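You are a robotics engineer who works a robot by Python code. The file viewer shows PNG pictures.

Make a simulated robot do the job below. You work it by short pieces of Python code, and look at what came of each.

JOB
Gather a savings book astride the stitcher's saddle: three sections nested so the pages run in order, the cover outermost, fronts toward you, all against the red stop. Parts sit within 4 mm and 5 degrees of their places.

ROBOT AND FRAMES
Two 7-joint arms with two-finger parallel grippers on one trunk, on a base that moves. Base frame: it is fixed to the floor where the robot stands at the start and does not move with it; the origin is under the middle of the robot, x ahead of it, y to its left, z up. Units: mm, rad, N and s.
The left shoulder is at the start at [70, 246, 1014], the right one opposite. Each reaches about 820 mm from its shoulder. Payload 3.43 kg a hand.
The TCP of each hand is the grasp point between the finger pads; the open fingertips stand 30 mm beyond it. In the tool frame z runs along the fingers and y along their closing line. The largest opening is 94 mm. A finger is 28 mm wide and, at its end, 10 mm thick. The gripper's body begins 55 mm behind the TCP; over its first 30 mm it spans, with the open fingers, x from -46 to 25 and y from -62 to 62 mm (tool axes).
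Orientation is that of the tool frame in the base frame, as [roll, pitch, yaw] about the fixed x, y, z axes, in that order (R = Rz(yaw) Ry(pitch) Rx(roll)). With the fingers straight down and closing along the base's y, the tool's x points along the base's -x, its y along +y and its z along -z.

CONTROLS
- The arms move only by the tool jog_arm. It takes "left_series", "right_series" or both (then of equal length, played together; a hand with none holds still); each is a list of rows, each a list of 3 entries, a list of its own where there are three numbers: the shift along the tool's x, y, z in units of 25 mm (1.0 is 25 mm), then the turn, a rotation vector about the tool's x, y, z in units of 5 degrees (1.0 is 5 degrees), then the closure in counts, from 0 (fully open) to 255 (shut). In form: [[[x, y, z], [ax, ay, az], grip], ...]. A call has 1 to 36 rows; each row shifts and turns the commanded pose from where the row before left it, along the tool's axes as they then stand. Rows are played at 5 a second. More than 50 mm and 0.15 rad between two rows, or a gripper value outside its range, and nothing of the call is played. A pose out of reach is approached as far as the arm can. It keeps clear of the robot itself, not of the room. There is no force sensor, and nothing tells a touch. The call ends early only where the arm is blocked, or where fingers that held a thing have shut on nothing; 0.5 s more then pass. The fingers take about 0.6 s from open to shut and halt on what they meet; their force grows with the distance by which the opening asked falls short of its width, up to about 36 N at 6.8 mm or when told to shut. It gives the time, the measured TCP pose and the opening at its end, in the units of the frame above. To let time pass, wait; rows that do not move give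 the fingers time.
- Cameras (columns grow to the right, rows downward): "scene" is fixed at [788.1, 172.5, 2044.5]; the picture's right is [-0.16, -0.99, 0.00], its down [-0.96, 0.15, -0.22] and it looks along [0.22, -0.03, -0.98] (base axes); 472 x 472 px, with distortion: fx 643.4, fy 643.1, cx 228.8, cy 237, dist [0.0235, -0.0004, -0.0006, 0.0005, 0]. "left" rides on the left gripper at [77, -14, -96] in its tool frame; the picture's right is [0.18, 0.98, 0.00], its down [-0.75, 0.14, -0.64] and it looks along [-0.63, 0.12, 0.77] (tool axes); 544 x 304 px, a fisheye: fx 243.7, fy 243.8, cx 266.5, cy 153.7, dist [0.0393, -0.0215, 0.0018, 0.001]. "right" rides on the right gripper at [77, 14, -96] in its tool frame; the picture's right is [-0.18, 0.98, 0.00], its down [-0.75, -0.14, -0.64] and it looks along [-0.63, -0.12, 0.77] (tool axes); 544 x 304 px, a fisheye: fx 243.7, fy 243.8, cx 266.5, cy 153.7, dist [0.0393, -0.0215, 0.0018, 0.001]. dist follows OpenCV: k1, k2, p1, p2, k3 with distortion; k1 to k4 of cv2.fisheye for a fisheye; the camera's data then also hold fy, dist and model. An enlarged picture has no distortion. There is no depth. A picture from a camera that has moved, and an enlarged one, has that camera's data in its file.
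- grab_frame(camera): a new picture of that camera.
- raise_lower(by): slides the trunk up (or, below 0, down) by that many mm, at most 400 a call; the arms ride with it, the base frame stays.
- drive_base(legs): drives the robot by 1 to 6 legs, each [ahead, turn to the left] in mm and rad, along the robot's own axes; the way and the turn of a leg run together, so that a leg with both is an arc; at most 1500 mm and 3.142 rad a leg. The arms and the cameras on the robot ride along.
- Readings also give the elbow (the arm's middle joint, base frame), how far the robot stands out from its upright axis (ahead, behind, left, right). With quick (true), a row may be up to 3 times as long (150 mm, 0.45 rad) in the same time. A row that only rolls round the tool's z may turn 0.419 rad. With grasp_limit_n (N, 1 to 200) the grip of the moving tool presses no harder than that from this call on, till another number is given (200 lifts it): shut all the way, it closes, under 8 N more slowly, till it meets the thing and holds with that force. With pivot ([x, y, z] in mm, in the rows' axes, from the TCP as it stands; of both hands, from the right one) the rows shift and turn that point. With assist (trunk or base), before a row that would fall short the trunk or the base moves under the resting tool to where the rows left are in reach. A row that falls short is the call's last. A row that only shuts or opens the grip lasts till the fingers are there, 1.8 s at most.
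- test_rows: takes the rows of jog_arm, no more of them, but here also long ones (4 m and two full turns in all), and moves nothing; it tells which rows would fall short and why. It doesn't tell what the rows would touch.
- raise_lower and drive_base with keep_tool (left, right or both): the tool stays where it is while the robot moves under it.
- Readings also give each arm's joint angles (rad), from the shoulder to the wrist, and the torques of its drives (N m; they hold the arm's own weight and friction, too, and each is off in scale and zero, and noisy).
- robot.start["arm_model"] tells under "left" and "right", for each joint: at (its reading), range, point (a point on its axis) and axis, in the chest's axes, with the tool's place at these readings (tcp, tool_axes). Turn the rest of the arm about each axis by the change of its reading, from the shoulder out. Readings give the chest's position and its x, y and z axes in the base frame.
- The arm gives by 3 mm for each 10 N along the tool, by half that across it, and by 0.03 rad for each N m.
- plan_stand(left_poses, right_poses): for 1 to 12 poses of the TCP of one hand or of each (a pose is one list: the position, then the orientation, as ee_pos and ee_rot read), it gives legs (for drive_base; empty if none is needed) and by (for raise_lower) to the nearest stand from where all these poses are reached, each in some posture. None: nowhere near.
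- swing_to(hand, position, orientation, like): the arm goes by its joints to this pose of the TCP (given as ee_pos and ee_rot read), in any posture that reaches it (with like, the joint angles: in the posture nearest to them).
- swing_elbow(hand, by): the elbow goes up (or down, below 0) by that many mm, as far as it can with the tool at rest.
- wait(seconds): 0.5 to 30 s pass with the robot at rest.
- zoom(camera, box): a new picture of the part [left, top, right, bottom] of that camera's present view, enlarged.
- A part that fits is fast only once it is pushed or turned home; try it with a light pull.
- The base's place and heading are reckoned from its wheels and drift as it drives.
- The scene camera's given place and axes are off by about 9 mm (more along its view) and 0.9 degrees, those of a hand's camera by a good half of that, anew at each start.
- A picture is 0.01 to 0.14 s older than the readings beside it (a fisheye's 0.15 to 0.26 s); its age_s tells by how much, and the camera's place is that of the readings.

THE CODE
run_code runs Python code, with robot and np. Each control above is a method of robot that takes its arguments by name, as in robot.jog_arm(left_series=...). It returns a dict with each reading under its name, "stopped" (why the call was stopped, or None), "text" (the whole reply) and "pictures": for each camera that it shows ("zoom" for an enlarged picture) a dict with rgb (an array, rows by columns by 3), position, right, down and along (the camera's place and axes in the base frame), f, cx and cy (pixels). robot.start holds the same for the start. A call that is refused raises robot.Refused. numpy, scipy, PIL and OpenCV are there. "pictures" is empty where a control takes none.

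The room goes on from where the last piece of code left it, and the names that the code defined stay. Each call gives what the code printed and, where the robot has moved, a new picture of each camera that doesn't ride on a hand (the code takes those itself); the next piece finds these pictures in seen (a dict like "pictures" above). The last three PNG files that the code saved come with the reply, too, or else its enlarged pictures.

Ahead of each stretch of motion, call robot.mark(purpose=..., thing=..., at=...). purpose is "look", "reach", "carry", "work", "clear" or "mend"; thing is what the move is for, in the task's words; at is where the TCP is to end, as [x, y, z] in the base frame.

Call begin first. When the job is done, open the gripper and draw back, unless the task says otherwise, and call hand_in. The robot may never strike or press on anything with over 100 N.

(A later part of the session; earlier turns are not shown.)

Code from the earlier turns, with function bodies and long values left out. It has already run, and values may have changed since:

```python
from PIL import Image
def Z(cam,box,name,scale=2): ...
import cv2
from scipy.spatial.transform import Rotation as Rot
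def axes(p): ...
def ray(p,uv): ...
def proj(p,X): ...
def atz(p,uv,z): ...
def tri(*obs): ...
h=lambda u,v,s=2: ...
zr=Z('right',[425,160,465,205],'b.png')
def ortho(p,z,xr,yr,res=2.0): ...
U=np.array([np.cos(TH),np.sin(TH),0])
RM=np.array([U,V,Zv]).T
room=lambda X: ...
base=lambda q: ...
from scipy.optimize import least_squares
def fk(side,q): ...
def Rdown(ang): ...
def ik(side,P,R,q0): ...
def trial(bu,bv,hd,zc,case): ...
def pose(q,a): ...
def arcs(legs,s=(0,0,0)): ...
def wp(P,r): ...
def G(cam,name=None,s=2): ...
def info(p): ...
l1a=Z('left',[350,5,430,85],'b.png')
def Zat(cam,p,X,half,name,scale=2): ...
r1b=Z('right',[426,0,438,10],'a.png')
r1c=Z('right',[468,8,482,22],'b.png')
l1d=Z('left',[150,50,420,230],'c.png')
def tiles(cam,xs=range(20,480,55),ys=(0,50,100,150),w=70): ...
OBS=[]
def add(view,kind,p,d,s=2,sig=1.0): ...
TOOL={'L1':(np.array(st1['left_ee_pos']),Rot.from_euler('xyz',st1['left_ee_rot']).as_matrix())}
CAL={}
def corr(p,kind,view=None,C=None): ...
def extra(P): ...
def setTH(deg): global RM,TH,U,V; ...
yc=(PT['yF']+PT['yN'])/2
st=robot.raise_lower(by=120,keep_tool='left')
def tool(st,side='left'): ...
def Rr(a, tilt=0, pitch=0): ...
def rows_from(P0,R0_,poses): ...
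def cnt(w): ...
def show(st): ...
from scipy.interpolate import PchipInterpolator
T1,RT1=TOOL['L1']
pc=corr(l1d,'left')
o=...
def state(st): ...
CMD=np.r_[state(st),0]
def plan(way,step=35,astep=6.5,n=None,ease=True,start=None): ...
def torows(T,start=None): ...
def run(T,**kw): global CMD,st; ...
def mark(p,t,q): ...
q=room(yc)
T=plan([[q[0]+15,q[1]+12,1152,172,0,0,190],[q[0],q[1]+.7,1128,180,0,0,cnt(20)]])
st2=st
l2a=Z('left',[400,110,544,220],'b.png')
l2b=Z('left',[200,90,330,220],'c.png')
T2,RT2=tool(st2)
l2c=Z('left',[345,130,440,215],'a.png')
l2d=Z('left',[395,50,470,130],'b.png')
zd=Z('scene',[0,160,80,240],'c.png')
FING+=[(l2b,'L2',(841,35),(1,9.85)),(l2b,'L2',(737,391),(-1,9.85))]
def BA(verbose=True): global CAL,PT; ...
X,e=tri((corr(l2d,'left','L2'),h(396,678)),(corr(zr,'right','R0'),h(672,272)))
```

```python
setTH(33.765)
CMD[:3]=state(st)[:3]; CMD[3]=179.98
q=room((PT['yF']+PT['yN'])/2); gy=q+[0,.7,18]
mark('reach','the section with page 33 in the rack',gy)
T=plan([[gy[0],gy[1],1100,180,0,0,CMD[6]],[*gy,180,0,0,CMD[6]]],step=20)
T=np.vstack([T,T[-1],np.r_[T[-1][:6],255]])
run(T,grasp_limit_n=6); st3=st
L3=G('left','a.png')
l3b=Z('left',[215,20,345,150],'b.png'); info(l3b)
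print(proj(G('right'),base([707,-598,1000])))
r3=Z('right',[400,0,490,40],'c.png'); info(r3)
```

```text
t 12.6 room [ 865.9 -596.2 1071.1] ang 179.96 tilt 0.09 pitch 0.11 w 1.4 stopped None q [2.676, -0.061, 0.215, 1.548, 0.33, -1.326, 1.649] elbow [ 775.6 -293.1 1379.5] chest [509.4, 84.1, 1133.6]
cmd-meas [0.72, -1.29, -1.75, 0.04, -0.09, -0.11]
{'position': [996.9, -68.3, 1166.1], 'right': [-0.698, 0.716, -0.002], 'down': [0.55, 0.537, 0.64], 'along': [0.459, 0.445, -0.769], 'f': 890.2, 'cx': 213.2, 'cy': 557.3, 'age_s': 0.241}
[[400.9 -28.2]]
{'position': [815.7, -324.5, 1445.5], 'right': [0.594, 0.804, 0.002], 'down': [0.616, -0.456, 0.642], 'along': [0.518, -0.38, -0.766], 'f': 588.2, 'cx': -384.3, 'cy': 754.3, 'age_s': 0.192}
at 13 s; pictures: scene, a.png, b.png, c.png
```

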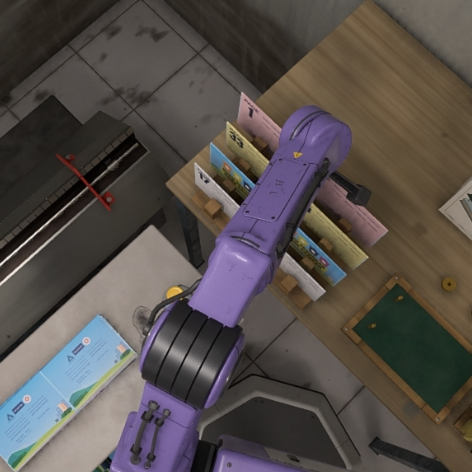

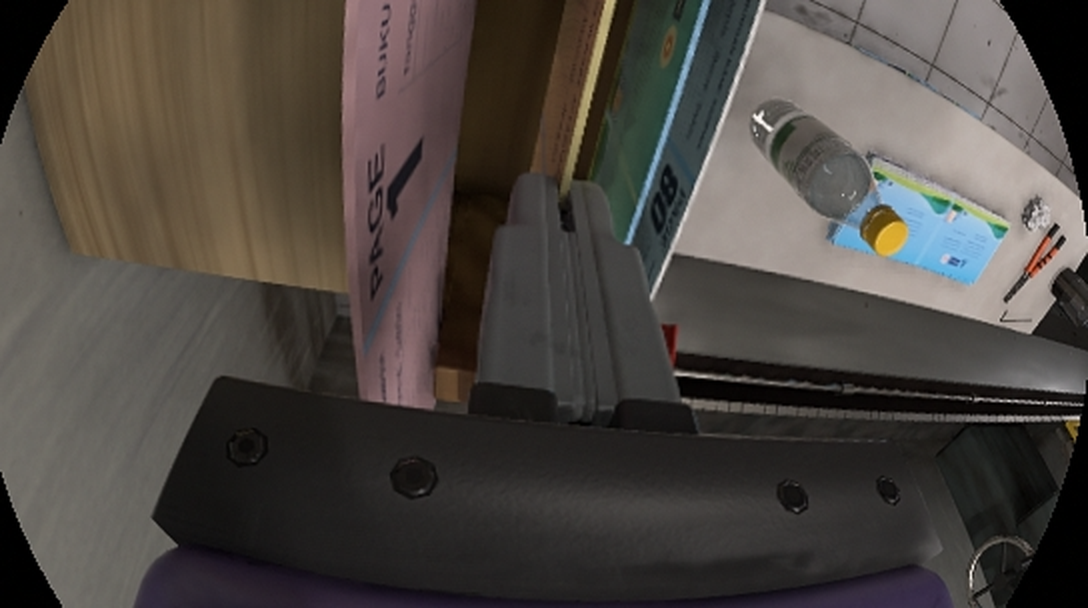

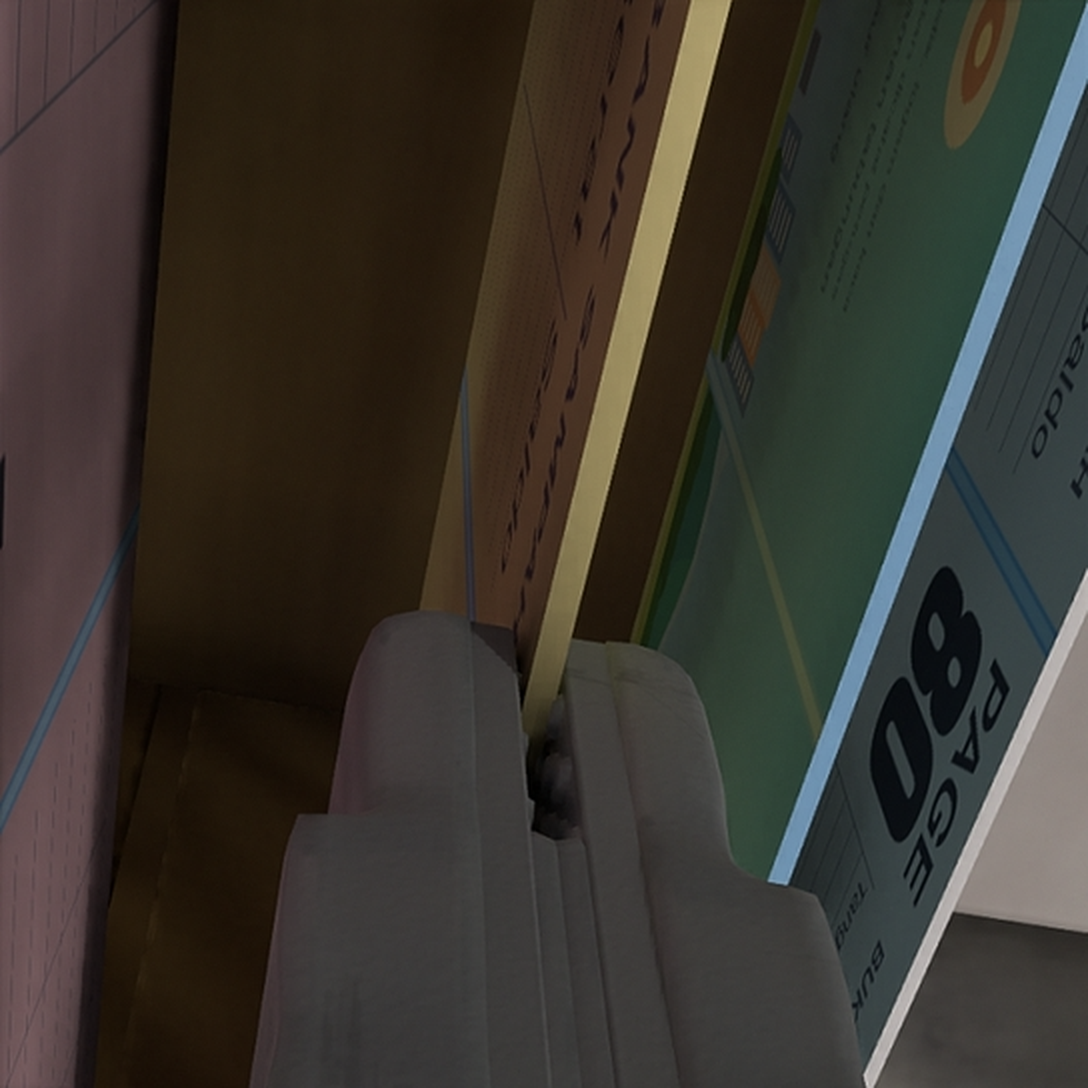

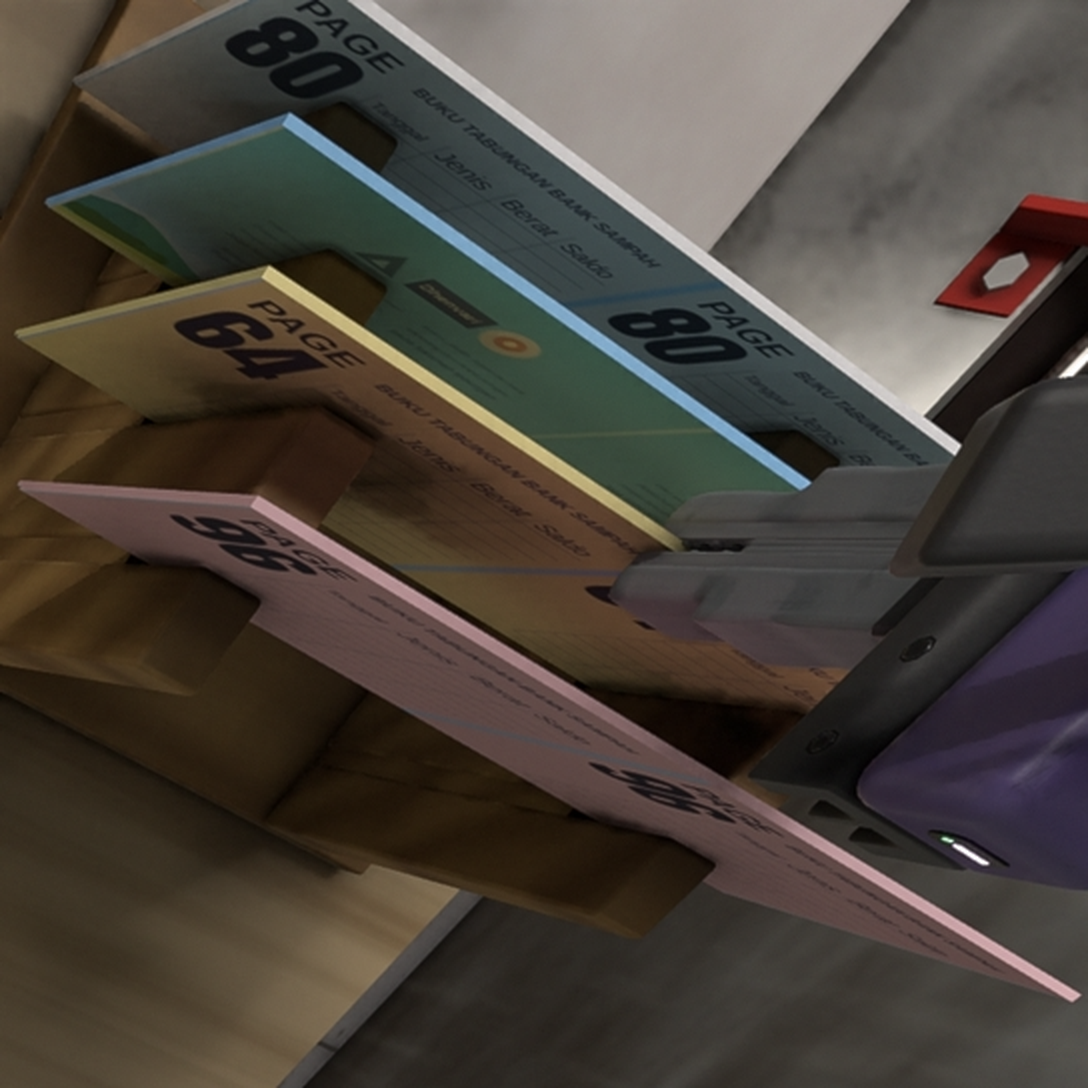

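```python
mark('carry','the section with page 33, to the saddle',[1231,-212,930])
T=plan([[CMD[0],CMD[1]+.3,CMD[2]+50,180,0,0,255],[CMD[0],CMD[1]+3,CMD[2]+105,180,0,0,255]],step=22)
run(T); st4=st
l4b=Z('left',[215,20,345,150],'b.png'); info(l4b)
r4=Z('right',[420,0,490,40],'c.png'); info(r4)
s4=Z('scene',[320,200,400,280],'a.png')
```

```text
t 14.4 room [ 866.5 -593.  1175.2] ang 179.96 tilt 0.21 pitch 0.06 w 1.4 stopped None q [2.765, -0.042, 0.227, 1.36, 0.468, -1.682, 1.784] elbow [ 770.4 -273.  1388.4] chest [509.3, 84.1, 1133.6]
cmd-meas [0.13, -1.5, -0.85, 0.04, -0.21, -0.06]
{'position': [993.8, -66.2, 1271.4], 'right': [-0.699, 0.715, -0.003], 'down': [0.547, 0.538, 0.641], 'along': [0.46, 0.446, -0.768], 'f': 890.2, 'cx': 213.2, 'cy': 557.3, 'age_s': 0.238}
{'position': [815.5, -324.5, 1445.5], 'right': [0.594, 0.804, 0.002], 'down': [0.616, -0.456, 0.642], 'along': [0.518, -0.38, -0.766], 'f': 682.6, 'cx': -533.5, 'cy': 839.5, 'age_s': 0.189}
at 14 s; pictures: scene, b.png, c.png, a.png
```

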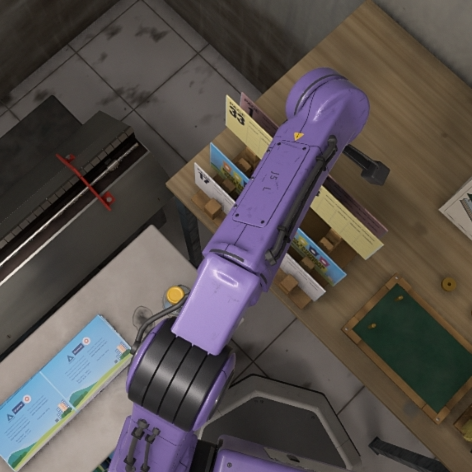

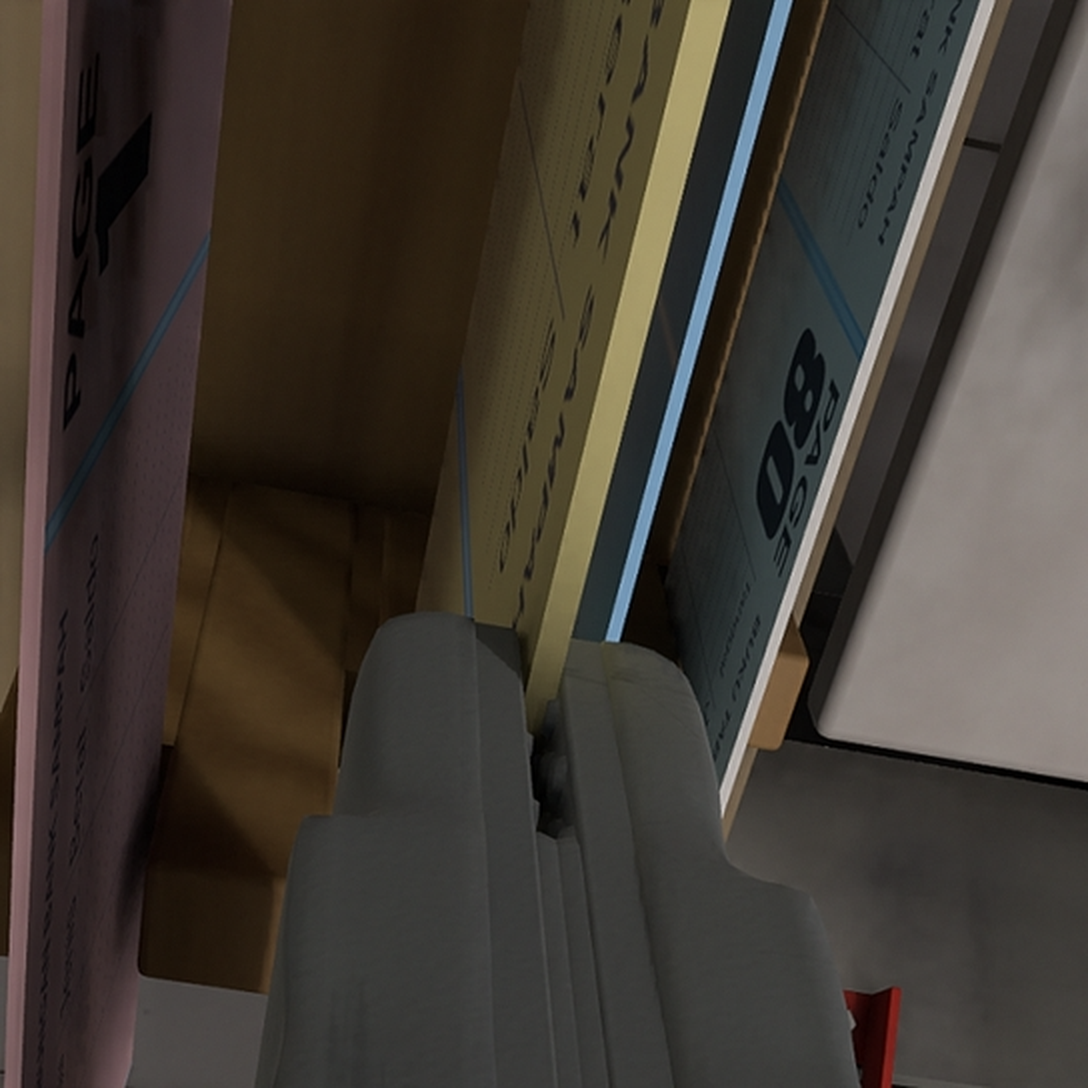

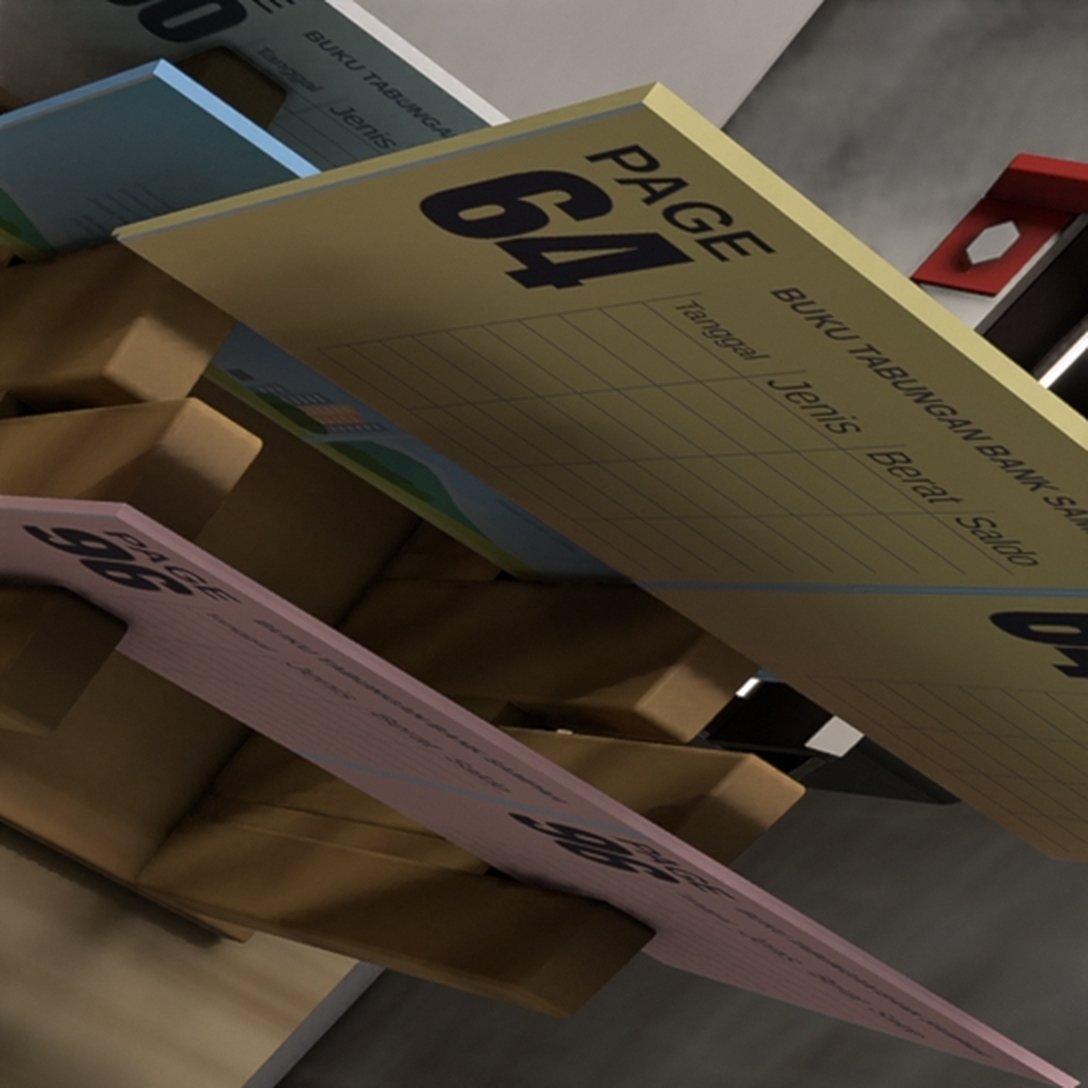

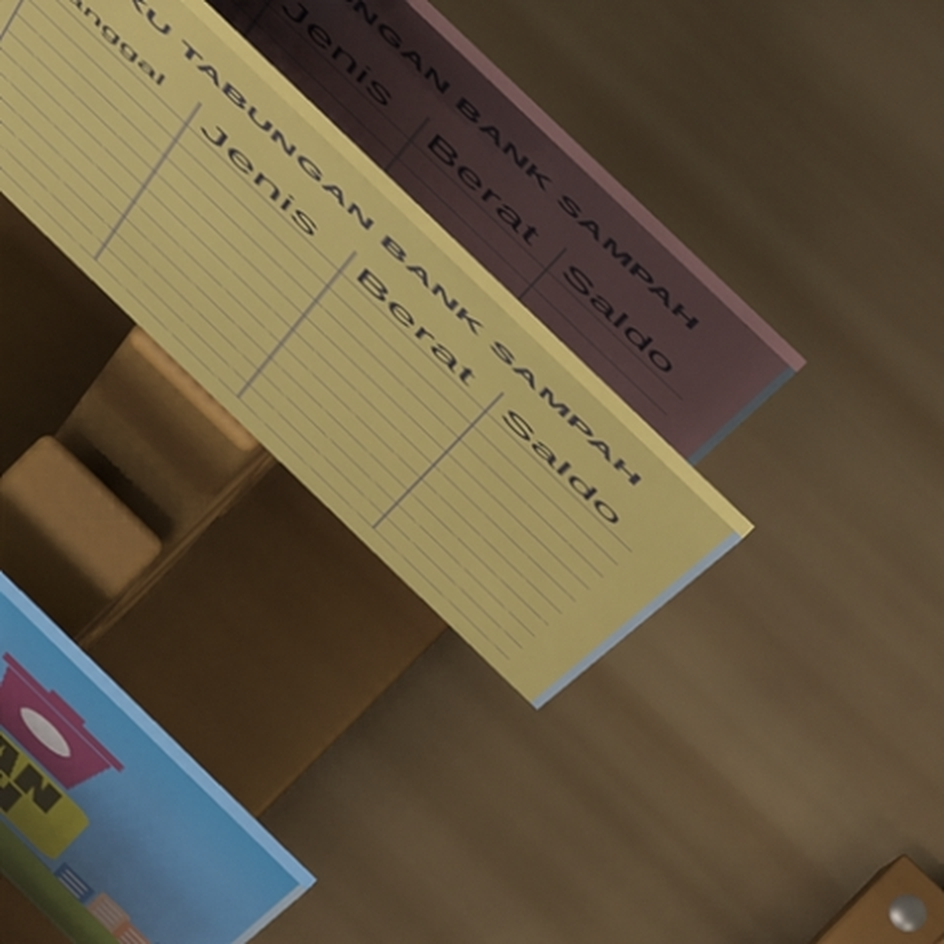

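```python
R4=G('right')
def zoomto(cam,p,X,name=None,half=6,scale=2):
    # centre an enlarged picture on the point X (base frame), p = a plain picture at this pose
    u,v=proj(p,X)[0]; W,H=(472,472) if cam=='scene' else (544,304)
    u=min(max(u,half),W-half); v=min(max(v,half),H-half)
    b=[int(round(x)) for x in (u-half,v-half,u+half,v+half)]
    return Z(cam,b,name,scale) if name else robot.zoom(camera=cam,box=b)['pictures']['zoom']
o,d=ray(r4,h(116,232)); r4b=zoomto('right',R4,o+d*450,'a.png'); info(r4b)
o,d=ray(r4,h(650,92)); r4c=zoomto('right',R4,o+d*450,'b.png'); info(r4c)
l4a=Z('left',[400,110,544,220],'c.png'); info(l4a)
```

```text
{'position': [815.5, -324.5, 1445.5], 'right': [0.594, 0.804, 0.002], 'down': [0.616, -0.456, 0.642], 'along': [0.518, -0.38, -0.766], 'f': 2029.4, 'cx': -1336.4, 'cy': 1881.6, 'age_s': 0.189}
{'position': [815.5, -324.5, 1445.5], 'right': [0.594, 0.804, 0.002], 'down': [0.616, -0.456, 0.642], 'along': [0.518, -0.38, -0.766], 'f': 2029.4, 'cx': -2073.7, 'cy': 2089.7, 'age_s': 0.189}
{'position': [993.8, -66.2, 1271.4], 'right': [-0.699, 0.715, -0.003], 'down': [0.547, 0.538, 0.641], 'along': [0.46, 0.446, -0.768], 'f': 126.8, 'cx': 271.8, 'cy': 271.8, 'age_s': 0.238}
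at 14 s; pictures: a.png, b.png, c.png
```

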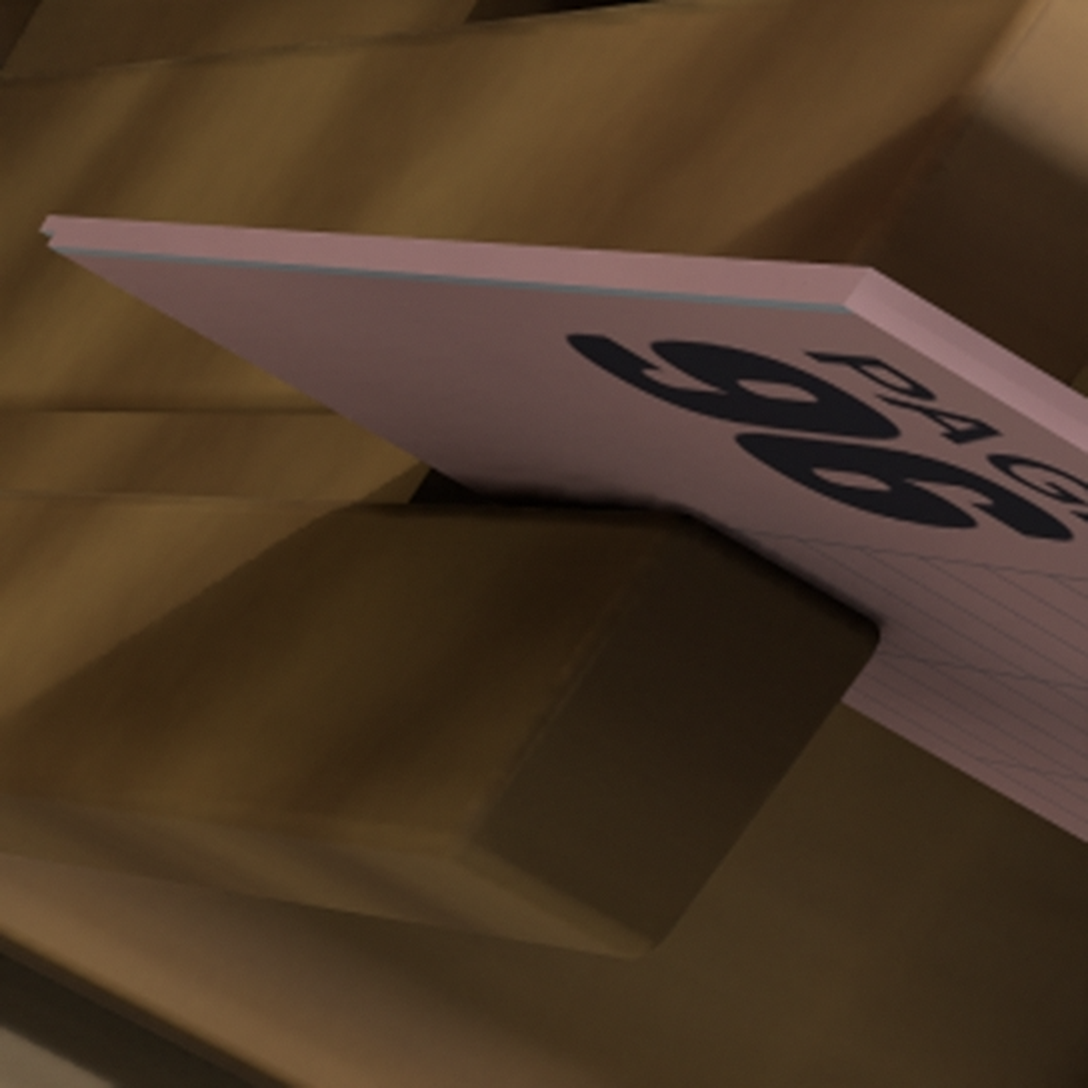

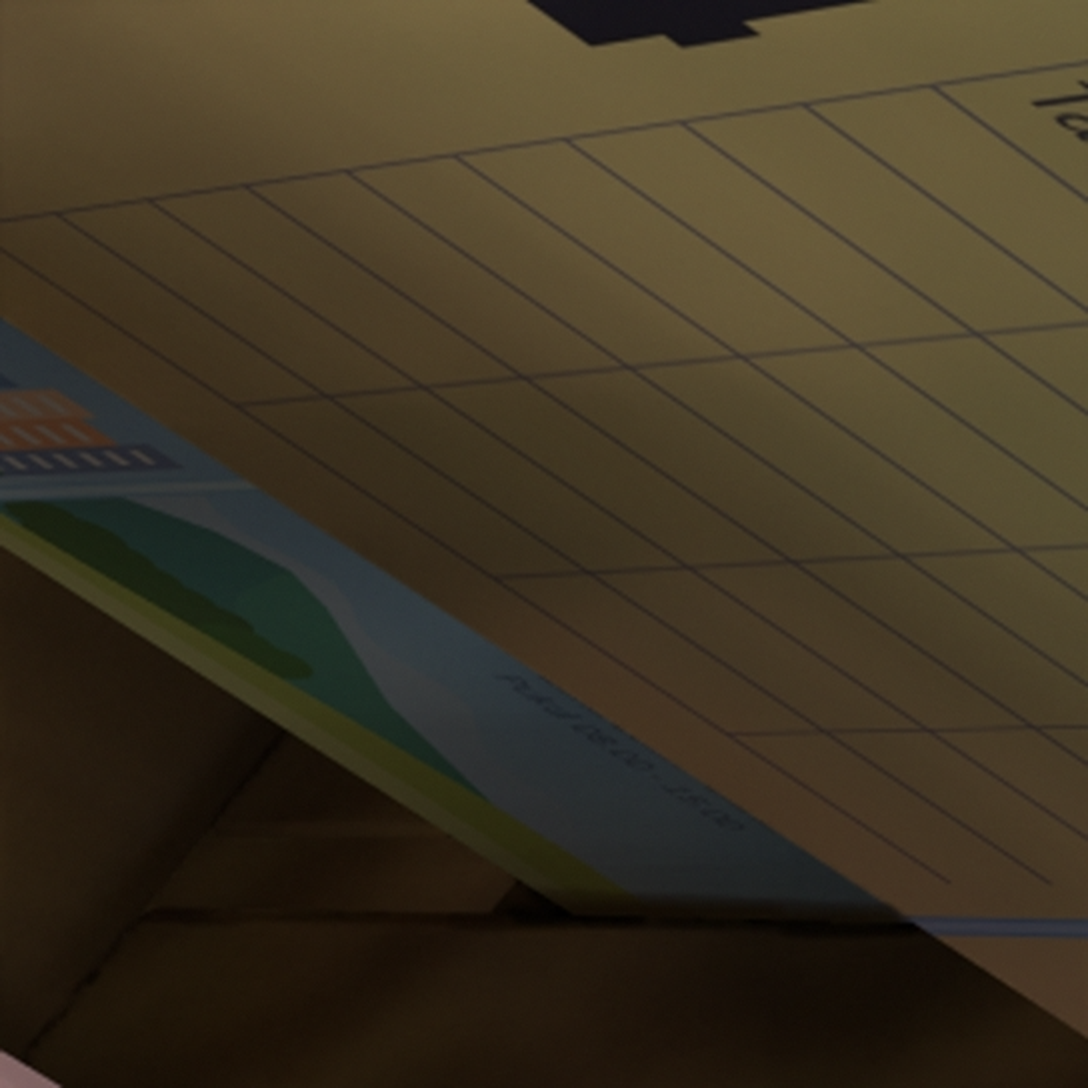

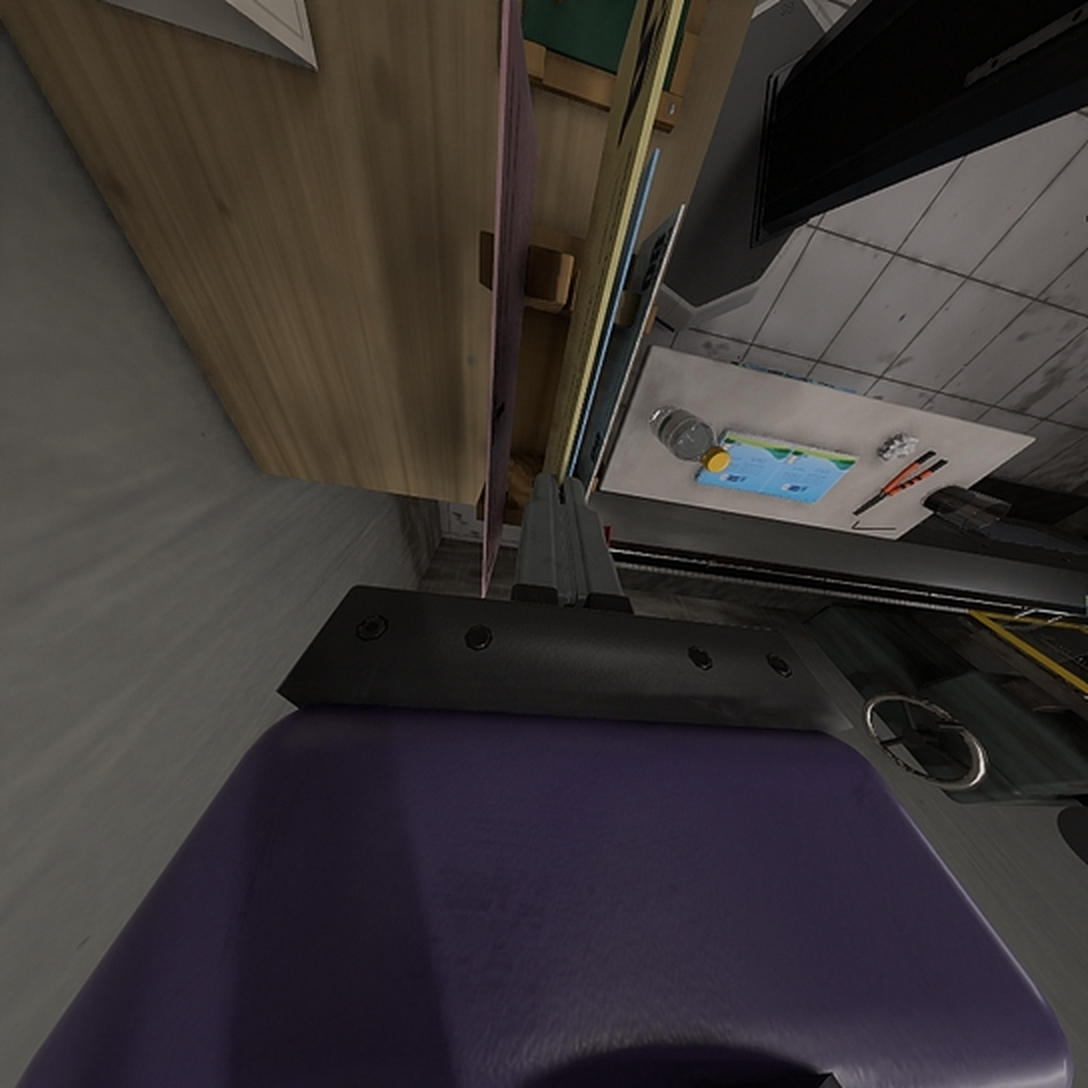

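```python
def onplane(p,uv,n,c):
    o,d=ray(p,uv); return o+d*(c-o@n)/(d@n)
pc=corr(r1b,'right','R1'); u0=room(PT['pN'])[0]
for n,uv in (('front outer',(449,341)),('front inner',(434,361)),('back inner',(461,363)),('back outer',(449,383))): print(n,room(onplane(pc,h(*uv),U,u0)).round(2).tolist())
pc=corr(r1c,'right','R1')
for n,uv in (('top front',(556,574)),('top back',(501,631))): print(n,room(onplane(pc,h(*uv),U,u0)).round(2).tolist())
s4f=Z('scene',[200,80,280,160],'a.png')
T4,RT4=tool(st4)
for n,a,b in (('near top front',(741,538),(658,82)),('near top back',(754,527),(641,102)),('near bottom front',(538,709),(119,227))):
    X,e=tri((corr(s4,'scene'),h(*a)),(corr(r4,'right'),h(*b))); print(n,RT4.T@(X-T4),e)
# clearance check of the carry
def sheetpts(t,top=19,H=113):
    R=Rr(*t[3:6]); P=base(t[:3]); g=np.array([[x,0,z] for x in np.linspace(-160,160,33) for z in np.linspace(top,top+H,8)])
    return room(P+g@R.T)
def boxd(P,lo,hi): return np.linalg.norm(np.maximum(0,np.maximum(np.array(lo)-P,P-np.array(hi))),axis=1).min()
BOX=dict(pink=([712,-641,975],[1037,-628,1092]),cover=([708,-565,895],[1033,-556,1012]),white=([712,-529,855],[1036,-520,972]),bottle=([860,-380,690],[930,-310,920]),stop=([1144,-378,720],[1317,-374,830]),posts=([770,-660,850],[980,-598,1025]))
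def clear(T,skip=(),start=None):
    TT=np.vstack([CMD if start is None else start,T]); out={}
    for k,(lo,hi) in BOX.items():
        if k not in skip: out[k]=round(min(boxd(sheetpts(TT[i]+(TT[i+1]-TT[i])*f),lo,hi) for i in range(len(T)) for f in (.25,.5,.75,1)))
    return out
way=[[890,-545,1176,187,0,0,255],[1010,-390,1150,222,0,0,255],[1160,-240,1050,260,0,0,255],[1222,-208,955,270,0,0,255]]
T=plan(way,step=40); print(len(T),clear(T)); print(robot.test_rows(left_series=torows(T))['text'])
```

```text
front outer [714.68, -630.49, 978.02]
front inner [714.68, -631.52, 977.93]
back inner [714.68, -631.71, 980.64]
back outer [714.68, -632.74, 980.85]
top front [714.68, -636.39, 1091.16]
top back [714.68, -638.41, 1091.03]
near top front [160.3   1.   17. ] [0.6 0.6]
near top back [160.5  -1.1  17. ] [0.6 0.6]
near bottom front [160.3   1.3 128.4] [0.5 0.5]
18 {'pink': 36, 'cover': 31, 'white': 51, 'bottle': 110, 'stop': 5, 'posts': 19}
left hand would fall short: row 9, 10, 11, 12 (row 9: joint 1, 7 at its end (1 is at the shoulder); short by 35.0 mm and 0.105 rad; another posture of the arm reaches the last pose; with assist the robot looks for a place from which the rows are in reach)
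at 14 s; pictures: scene, a.png
```

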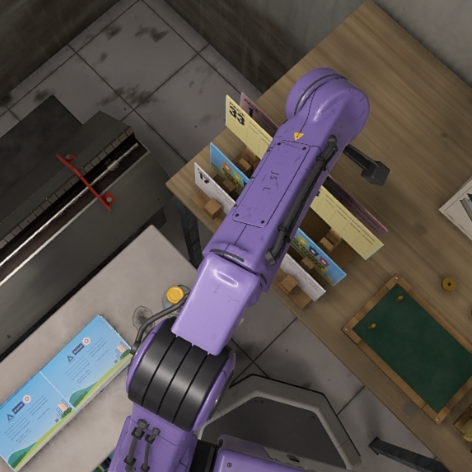

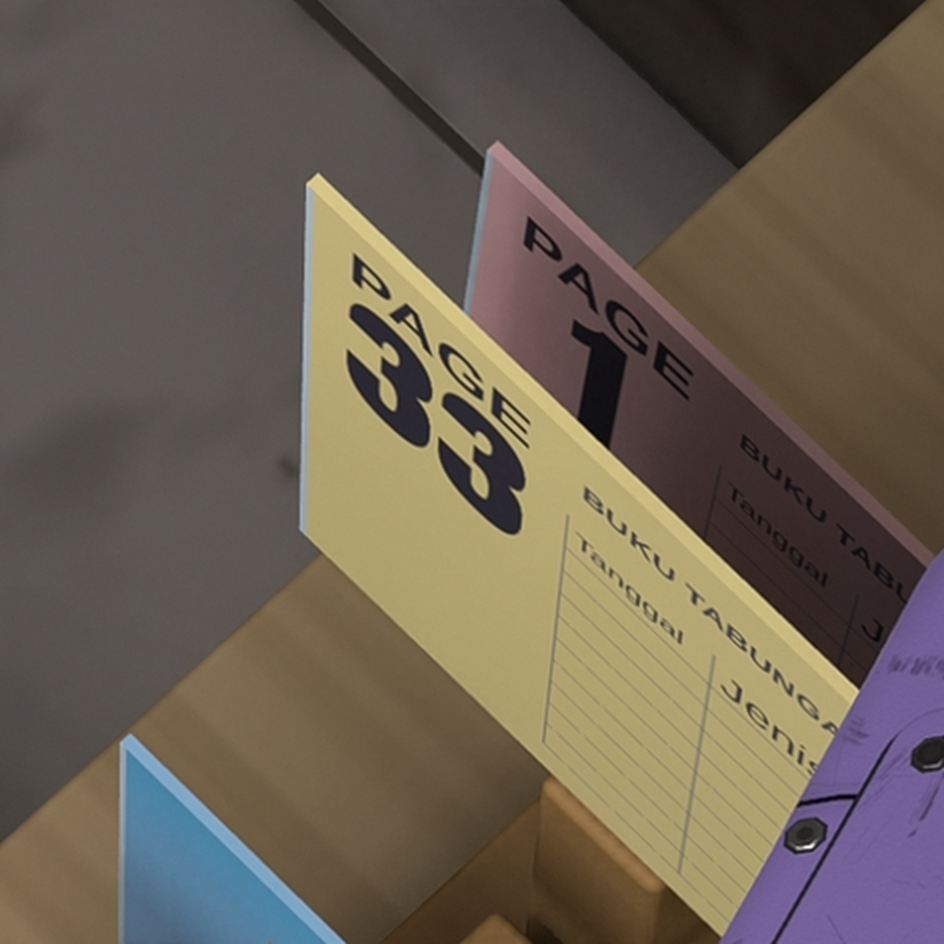

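```python
for way in ([[930,-560,1174,186,0,0,255],[1080,-460,1150,208,0,0,255],[1185,-310,1065,245,0,0,255],[1216,-215,985,267,0,0,255],[1220,-204,950,270,0,0,255]],
            [[950,-570,1174,184,0,0,255],[1110,-480,1150,203,0,0,255],[1200,-330,1065,238,0,0,255],[1218,-220,985,265,0,0,255],[1220,-204,950,270,0,0,255]]):
    T=plan(way,step=40); print(len(T),clear(T)); print(robot.test_rows(left_series=torows(T))['text'])
```

```text
19 {'pink': 34, 'cover': 18, 'white': 21, 'bottle': 166, 'stop': 7, 'posts': 18}
every row is in reach
20 {'pink': 34, 'cover': 13, 'white': 15, 'bottle': 182, 'stop': 5, 'posts': 18}
every row is in reach
at 14 s; pictures: scene
```

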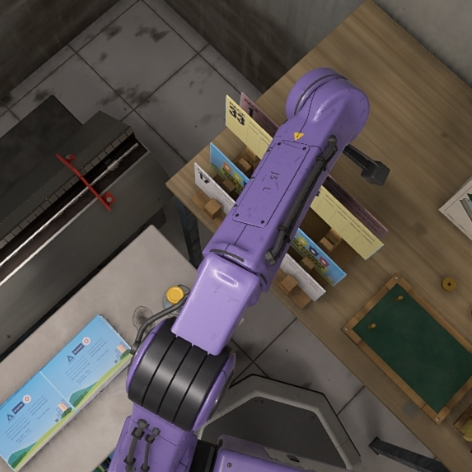

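```python
way=[[930,-560,1176,186,0,0,255],[1080,-455,1160,208,0,0,255],[1183,-300,1075,245,0,0,255],[1215,-209,992,267,0,0,255],[1220,-204,950,270,0,0,255]]
T=plan(way,step=40); print(len(T),clear(T)); tr=robot.test_rows(left_series=torows(T))['text']; print(tr)
assert 'every row' in tr
mark('carry','the section with page 33, to the saddle',[1231,-212,900])
run(T); st5=st
L5=G('left')
l5b=Z('left',[190,0,370,180],'b.png'); info(l5b)
s5=Z('scene',[0,110,120,230],'a.png')
l5a=Z('left',[400,110,544,220],'c.png'); info(l5a)
```

```text
19 {'pink': 34, 'cover': 26, 'white': 35, 'bottle': 167, 'stop': 10, 'posts': 18}
every row is in reach
t 18.7 room [1221.9 -201.2  950.2] ang 269.80 tilt 0.03 pitch 0.29 w 1.4 stopped None q [2.618, 0.595, -0.773, 1.452, 0.295, -1.072, 1.957] elbow [ 941.  -172.5 1323.3] chest [508.1, 84.9, 1134.6]
cmd-meas [-1.85, -2.77, -0.2, 0.2, -0.03, -0.29]
{'position': [1181.7, 455.6, 1047.4], 'right': [-0.716, -0.698, -0.0], 'down': [-0.538, 0.552, 0.637], 'along': [-0.445, 0.456, -0.771], 'f': 611.2, 'cx': 226.7, 'cy': 472.1, 'age_s': 0.231}
{'position': [1181.7, 455.6, 1047.4], 'right': [-0.716, -0.698, -0.0], 'down': [-0.538, 0.552, 0.637], 'along': [-0.445, 0.456, -0.771], 'f': 126.8, 'cx': 271.8, 'cy': 271.8, 'age_s': 0.231}
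at 19 s; pictures: scene, b.png, a.png, c.png
```

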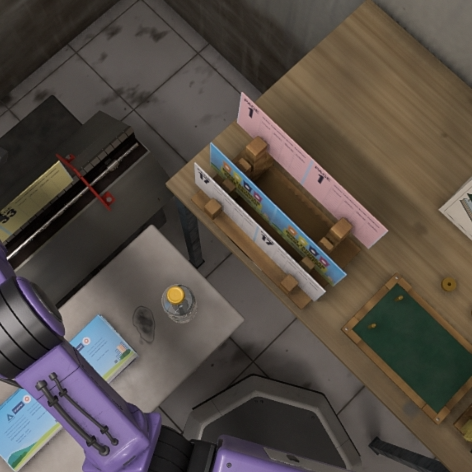

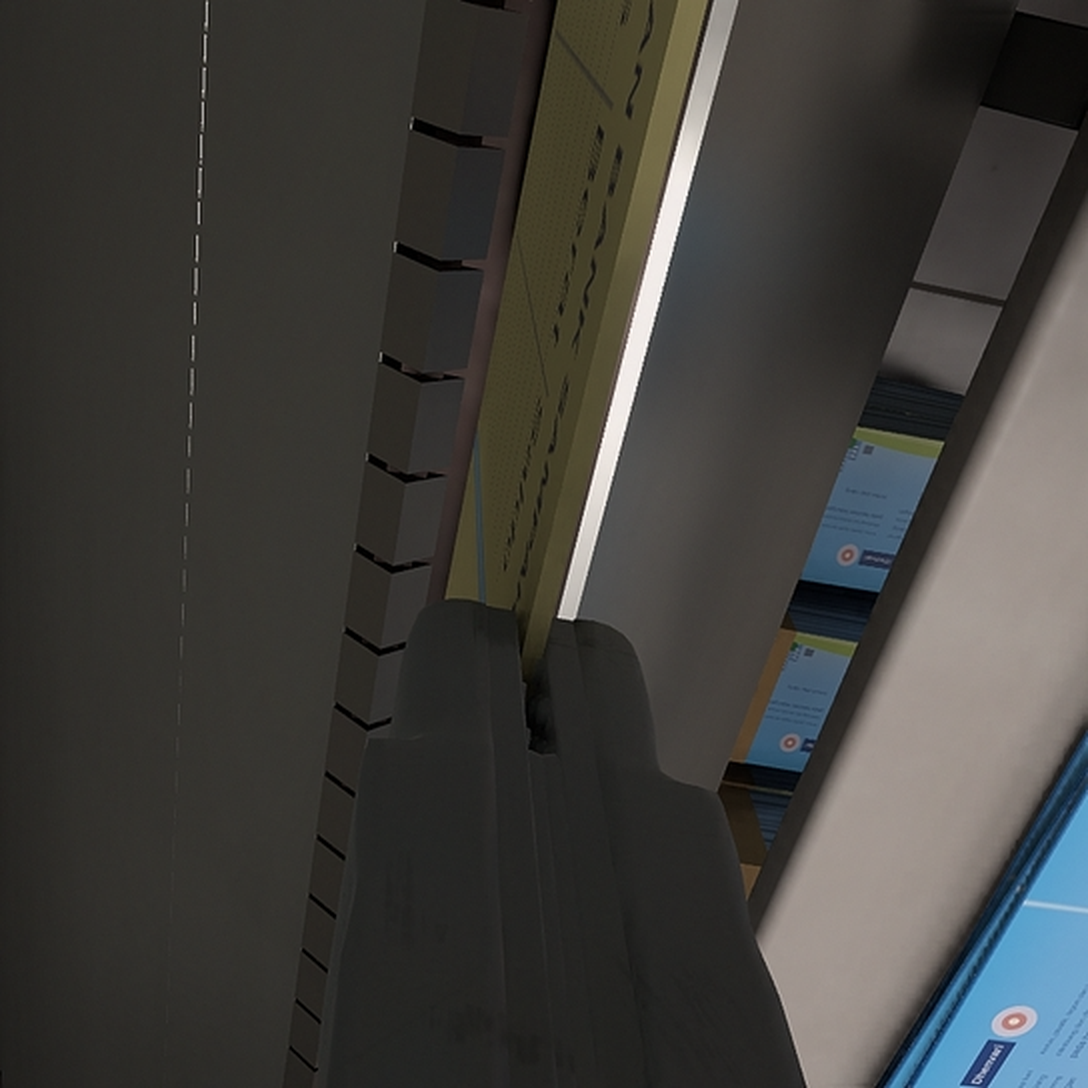

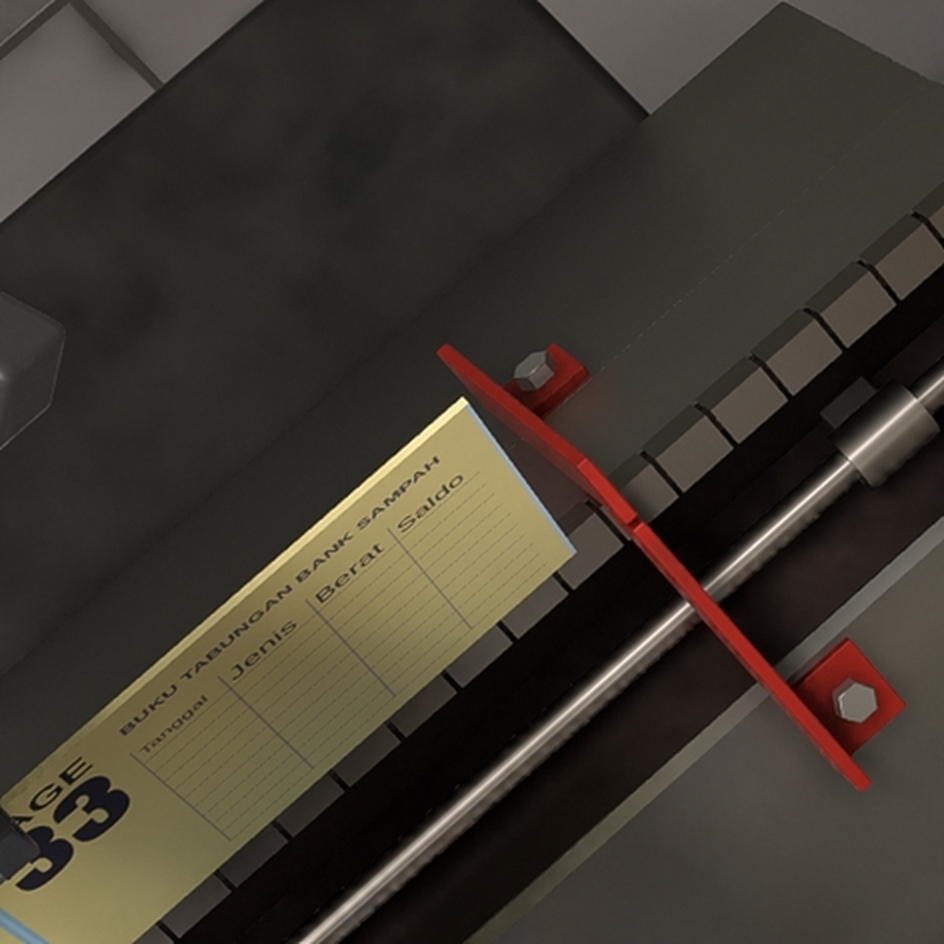

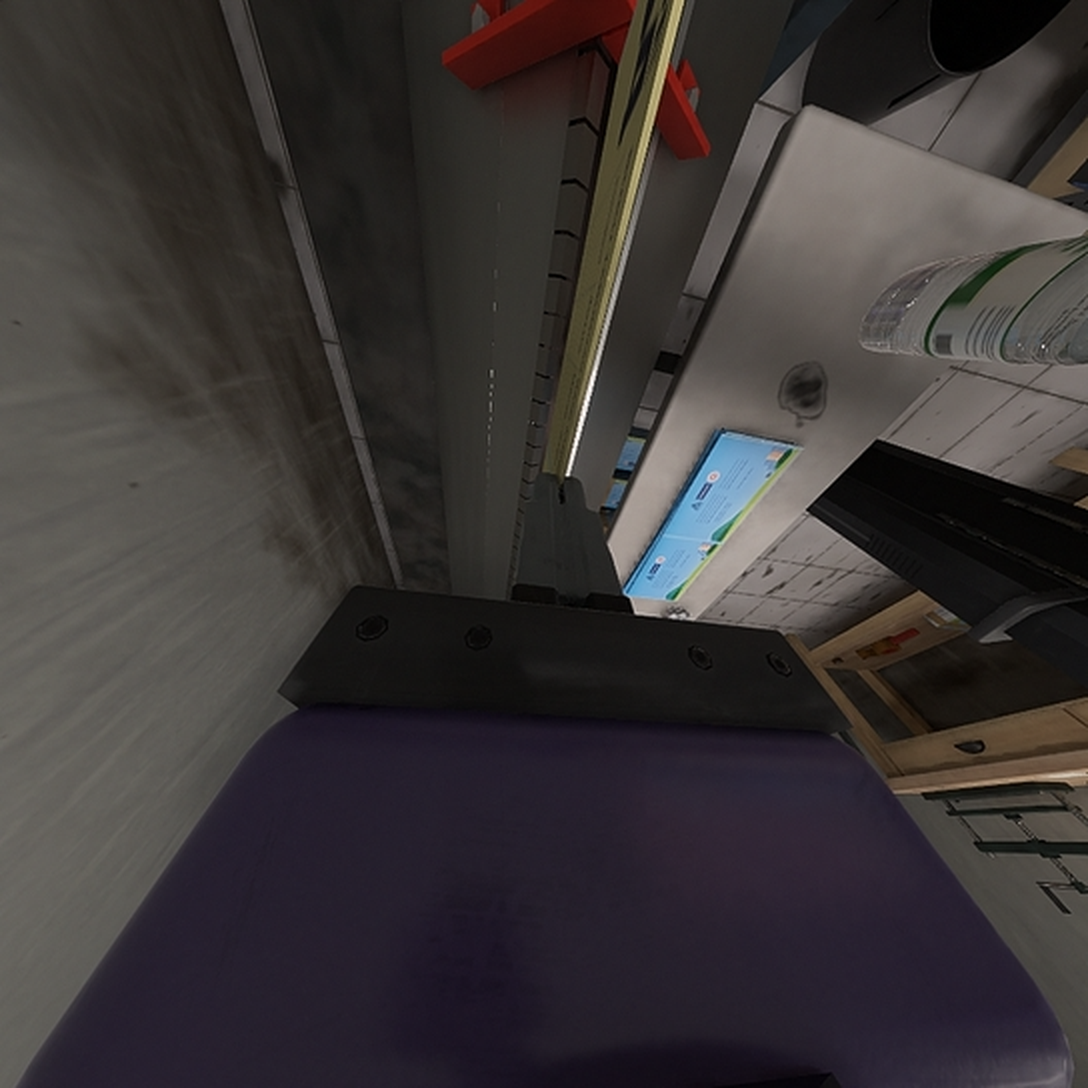

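```python
def fan(p,c,vr,hw=20,res=.1,vres=.25):
    o=room(p['position']); d=np.array([c[0]-o[0],c[1]-o[2]]); d/=np.linalg.norm(d); n=np.array([-d[1],d[0]])  # n: +u side / up
    s=np.arange(hw,-hw,-res); v=np.arange(vr[0],vr[1],vres); S,Vv=np.meshgrid(s,v,indexing='ij')
    P=base(np.stack([c[0]+S*n[0],Vv,c[1]+S*n[1]],-1).reshape(-1,3)); uv=proj(p,P).reshape(S.shape+(2,)).astype(np.float32)
    im=cv2.remap(np.ascontiguousarray(p['rgb']),uv[...,0],uv[...,1],cv2.INTER_CUBIC)
    return dict(im=im,s=s,v=v,n=n,c=np.array(c,float),o=o[[0,2]])
def fanimg(F,gain=1.0,label=''):
    im=np.clip(255*(F['im']/255.)**(1/gain),0,255).astype(np.uint8).copy()
    for k in range(-40,41,1):
        r=np.argmin(abs(F['s']-k))
        if abs(F['s'][r]-k)<.06:
            cv2.line(im,(0,int(r)),(14 if k%5==0 else 6,int(r)),(0,255,0),1)
            if k%5==0: cv2.putText(im,str(k),(16,int(r)+4),0,.4,(0,255,0),1)
    for k in range(-420,0,20):
        c=np.argmin(abs(F['v']-k))
        if abs(F['v'][c]-k)<.3: cv2.line(im,(int(c),0),(int(c),8),(0,255,255),1); cv2.putText(im,str(k),(int(c)+2,20),0,.4,(0,255,255),1)
    cv2.putText(im,label,(60,im.shape[0]-6),0,.5,(255,255,255),1); im[-2:]=255
    return im
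def edges(F,vr,k=6):
    m=(F['v']>=vr[0])&(F['v']<vr[1]); pr=np.median(F['im'][:,m].astype(float),axis=1)*.5+F['im'][:,m].astype(float).mean(1)*.5
    from scipy.ndimage import gaussian_filter1d as gf; from scipy.signal import find_peaks
    g=np.linalg.norm(gf(pr,2,axis=0,order=1),axis=1); pk,_=find_peaks(g); pk=pk[np.argsort(-g[pk])[:k]]; out=[]
    for i in sorted(pk):
        dx=.5*(g[i-1]-g[i+1])/(g[i-1]-2*g[i]+g[i+1]); out.append((round(float(F['s'][i]+dx*(F['s'][1]-F['s'][0])),2),round(float(g[i]),1)))
    return out
def cross(*fs):
    A=[];b=[]
    for F,s in fs:
        q=F['c']+s*F['n']; d=q-F['o']; d/=np.linalg.norm(d); n=np.array([-d[1],d[0]]); A.append(n); b.append(n@q)
    x=np.linalg.lstsq(np.array(A),np.array(b),rcond=None)[0]; return x.round(2).tolist(),(np.array(A)@x-b).round(2).tolist()
def ZZ(cam,box): return robot.zoom(camera=cam,box=box)['pictures']['zoom']
R5=G('right'); print(proj(R5,base([[1231,-370,797],[1231,-200,797],[1231,-50,797]])))
r5=Z('right',[495,0,510,12],'b.png'); info(r5)
s5b=ZZ('scene',[0,160,80,240]); l5c=ZZ('left',[225,0,325,100])
c=(1231,797.5)
Fs=[fan(corr(zd,'scene'),c,(-400,-150),15),fan(corr(l1a,'left','L1'),c,(-400,-150),15),fan(corr(l2c,'left','L2'),c,(-400,-150),15),fan(corr(l5c,'left'),c,(-400,-150),15)]
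Image.fromarray(np.vstack([fanimg(F,1.6,n) for F,n in zip(Fs,('scene','L1','L2','L5'))])).save('a.png')
for F,vr in zip(Fs,((-360,-220),(-360,-280),(-270,-150),(-260,-150))): print(edges(F,vr))
```

```text
[[508.    9.6]
 [523.2 -25.8]
 [533.5 -54.1]]
{'position': [815.4, -324.2, 1445.6], 'right': [0.594, 0.804, 0.002], 'down': [0.615, -0.456, 0.643], 'along': [0.518, -0.381, -0.766], 'f': 469.7, 'cx': -463.5, 'cy': 1007.2, 'age_s': 0.182}
[(5.13, 4.8), (4.41, 1.3), (3.81, 1.3), (0.44, 6.5), (-9.97, 1.2), (-10.68, 17.0)]
[(2.79, 2.4), (1.23, 2.4), (0.5, 17.1), (-0.24, 1.9), (-10.62, 2.7), (-11.36, 22.7)]
[(0.75, 1.4), (-0.41, 11.1), (-1.55, 1.6), (-11.4, 2.2), (-12.54, 15.5), (-13.74, 1.6)]
[(10.25, 3.2), (1.78, 1.4), (-6.33, 1.5), (-9.36, 2.6), (-10.17, 9.7), (-13.92, 0.6)]
at 19 s; pictures: b.png, a.png
```

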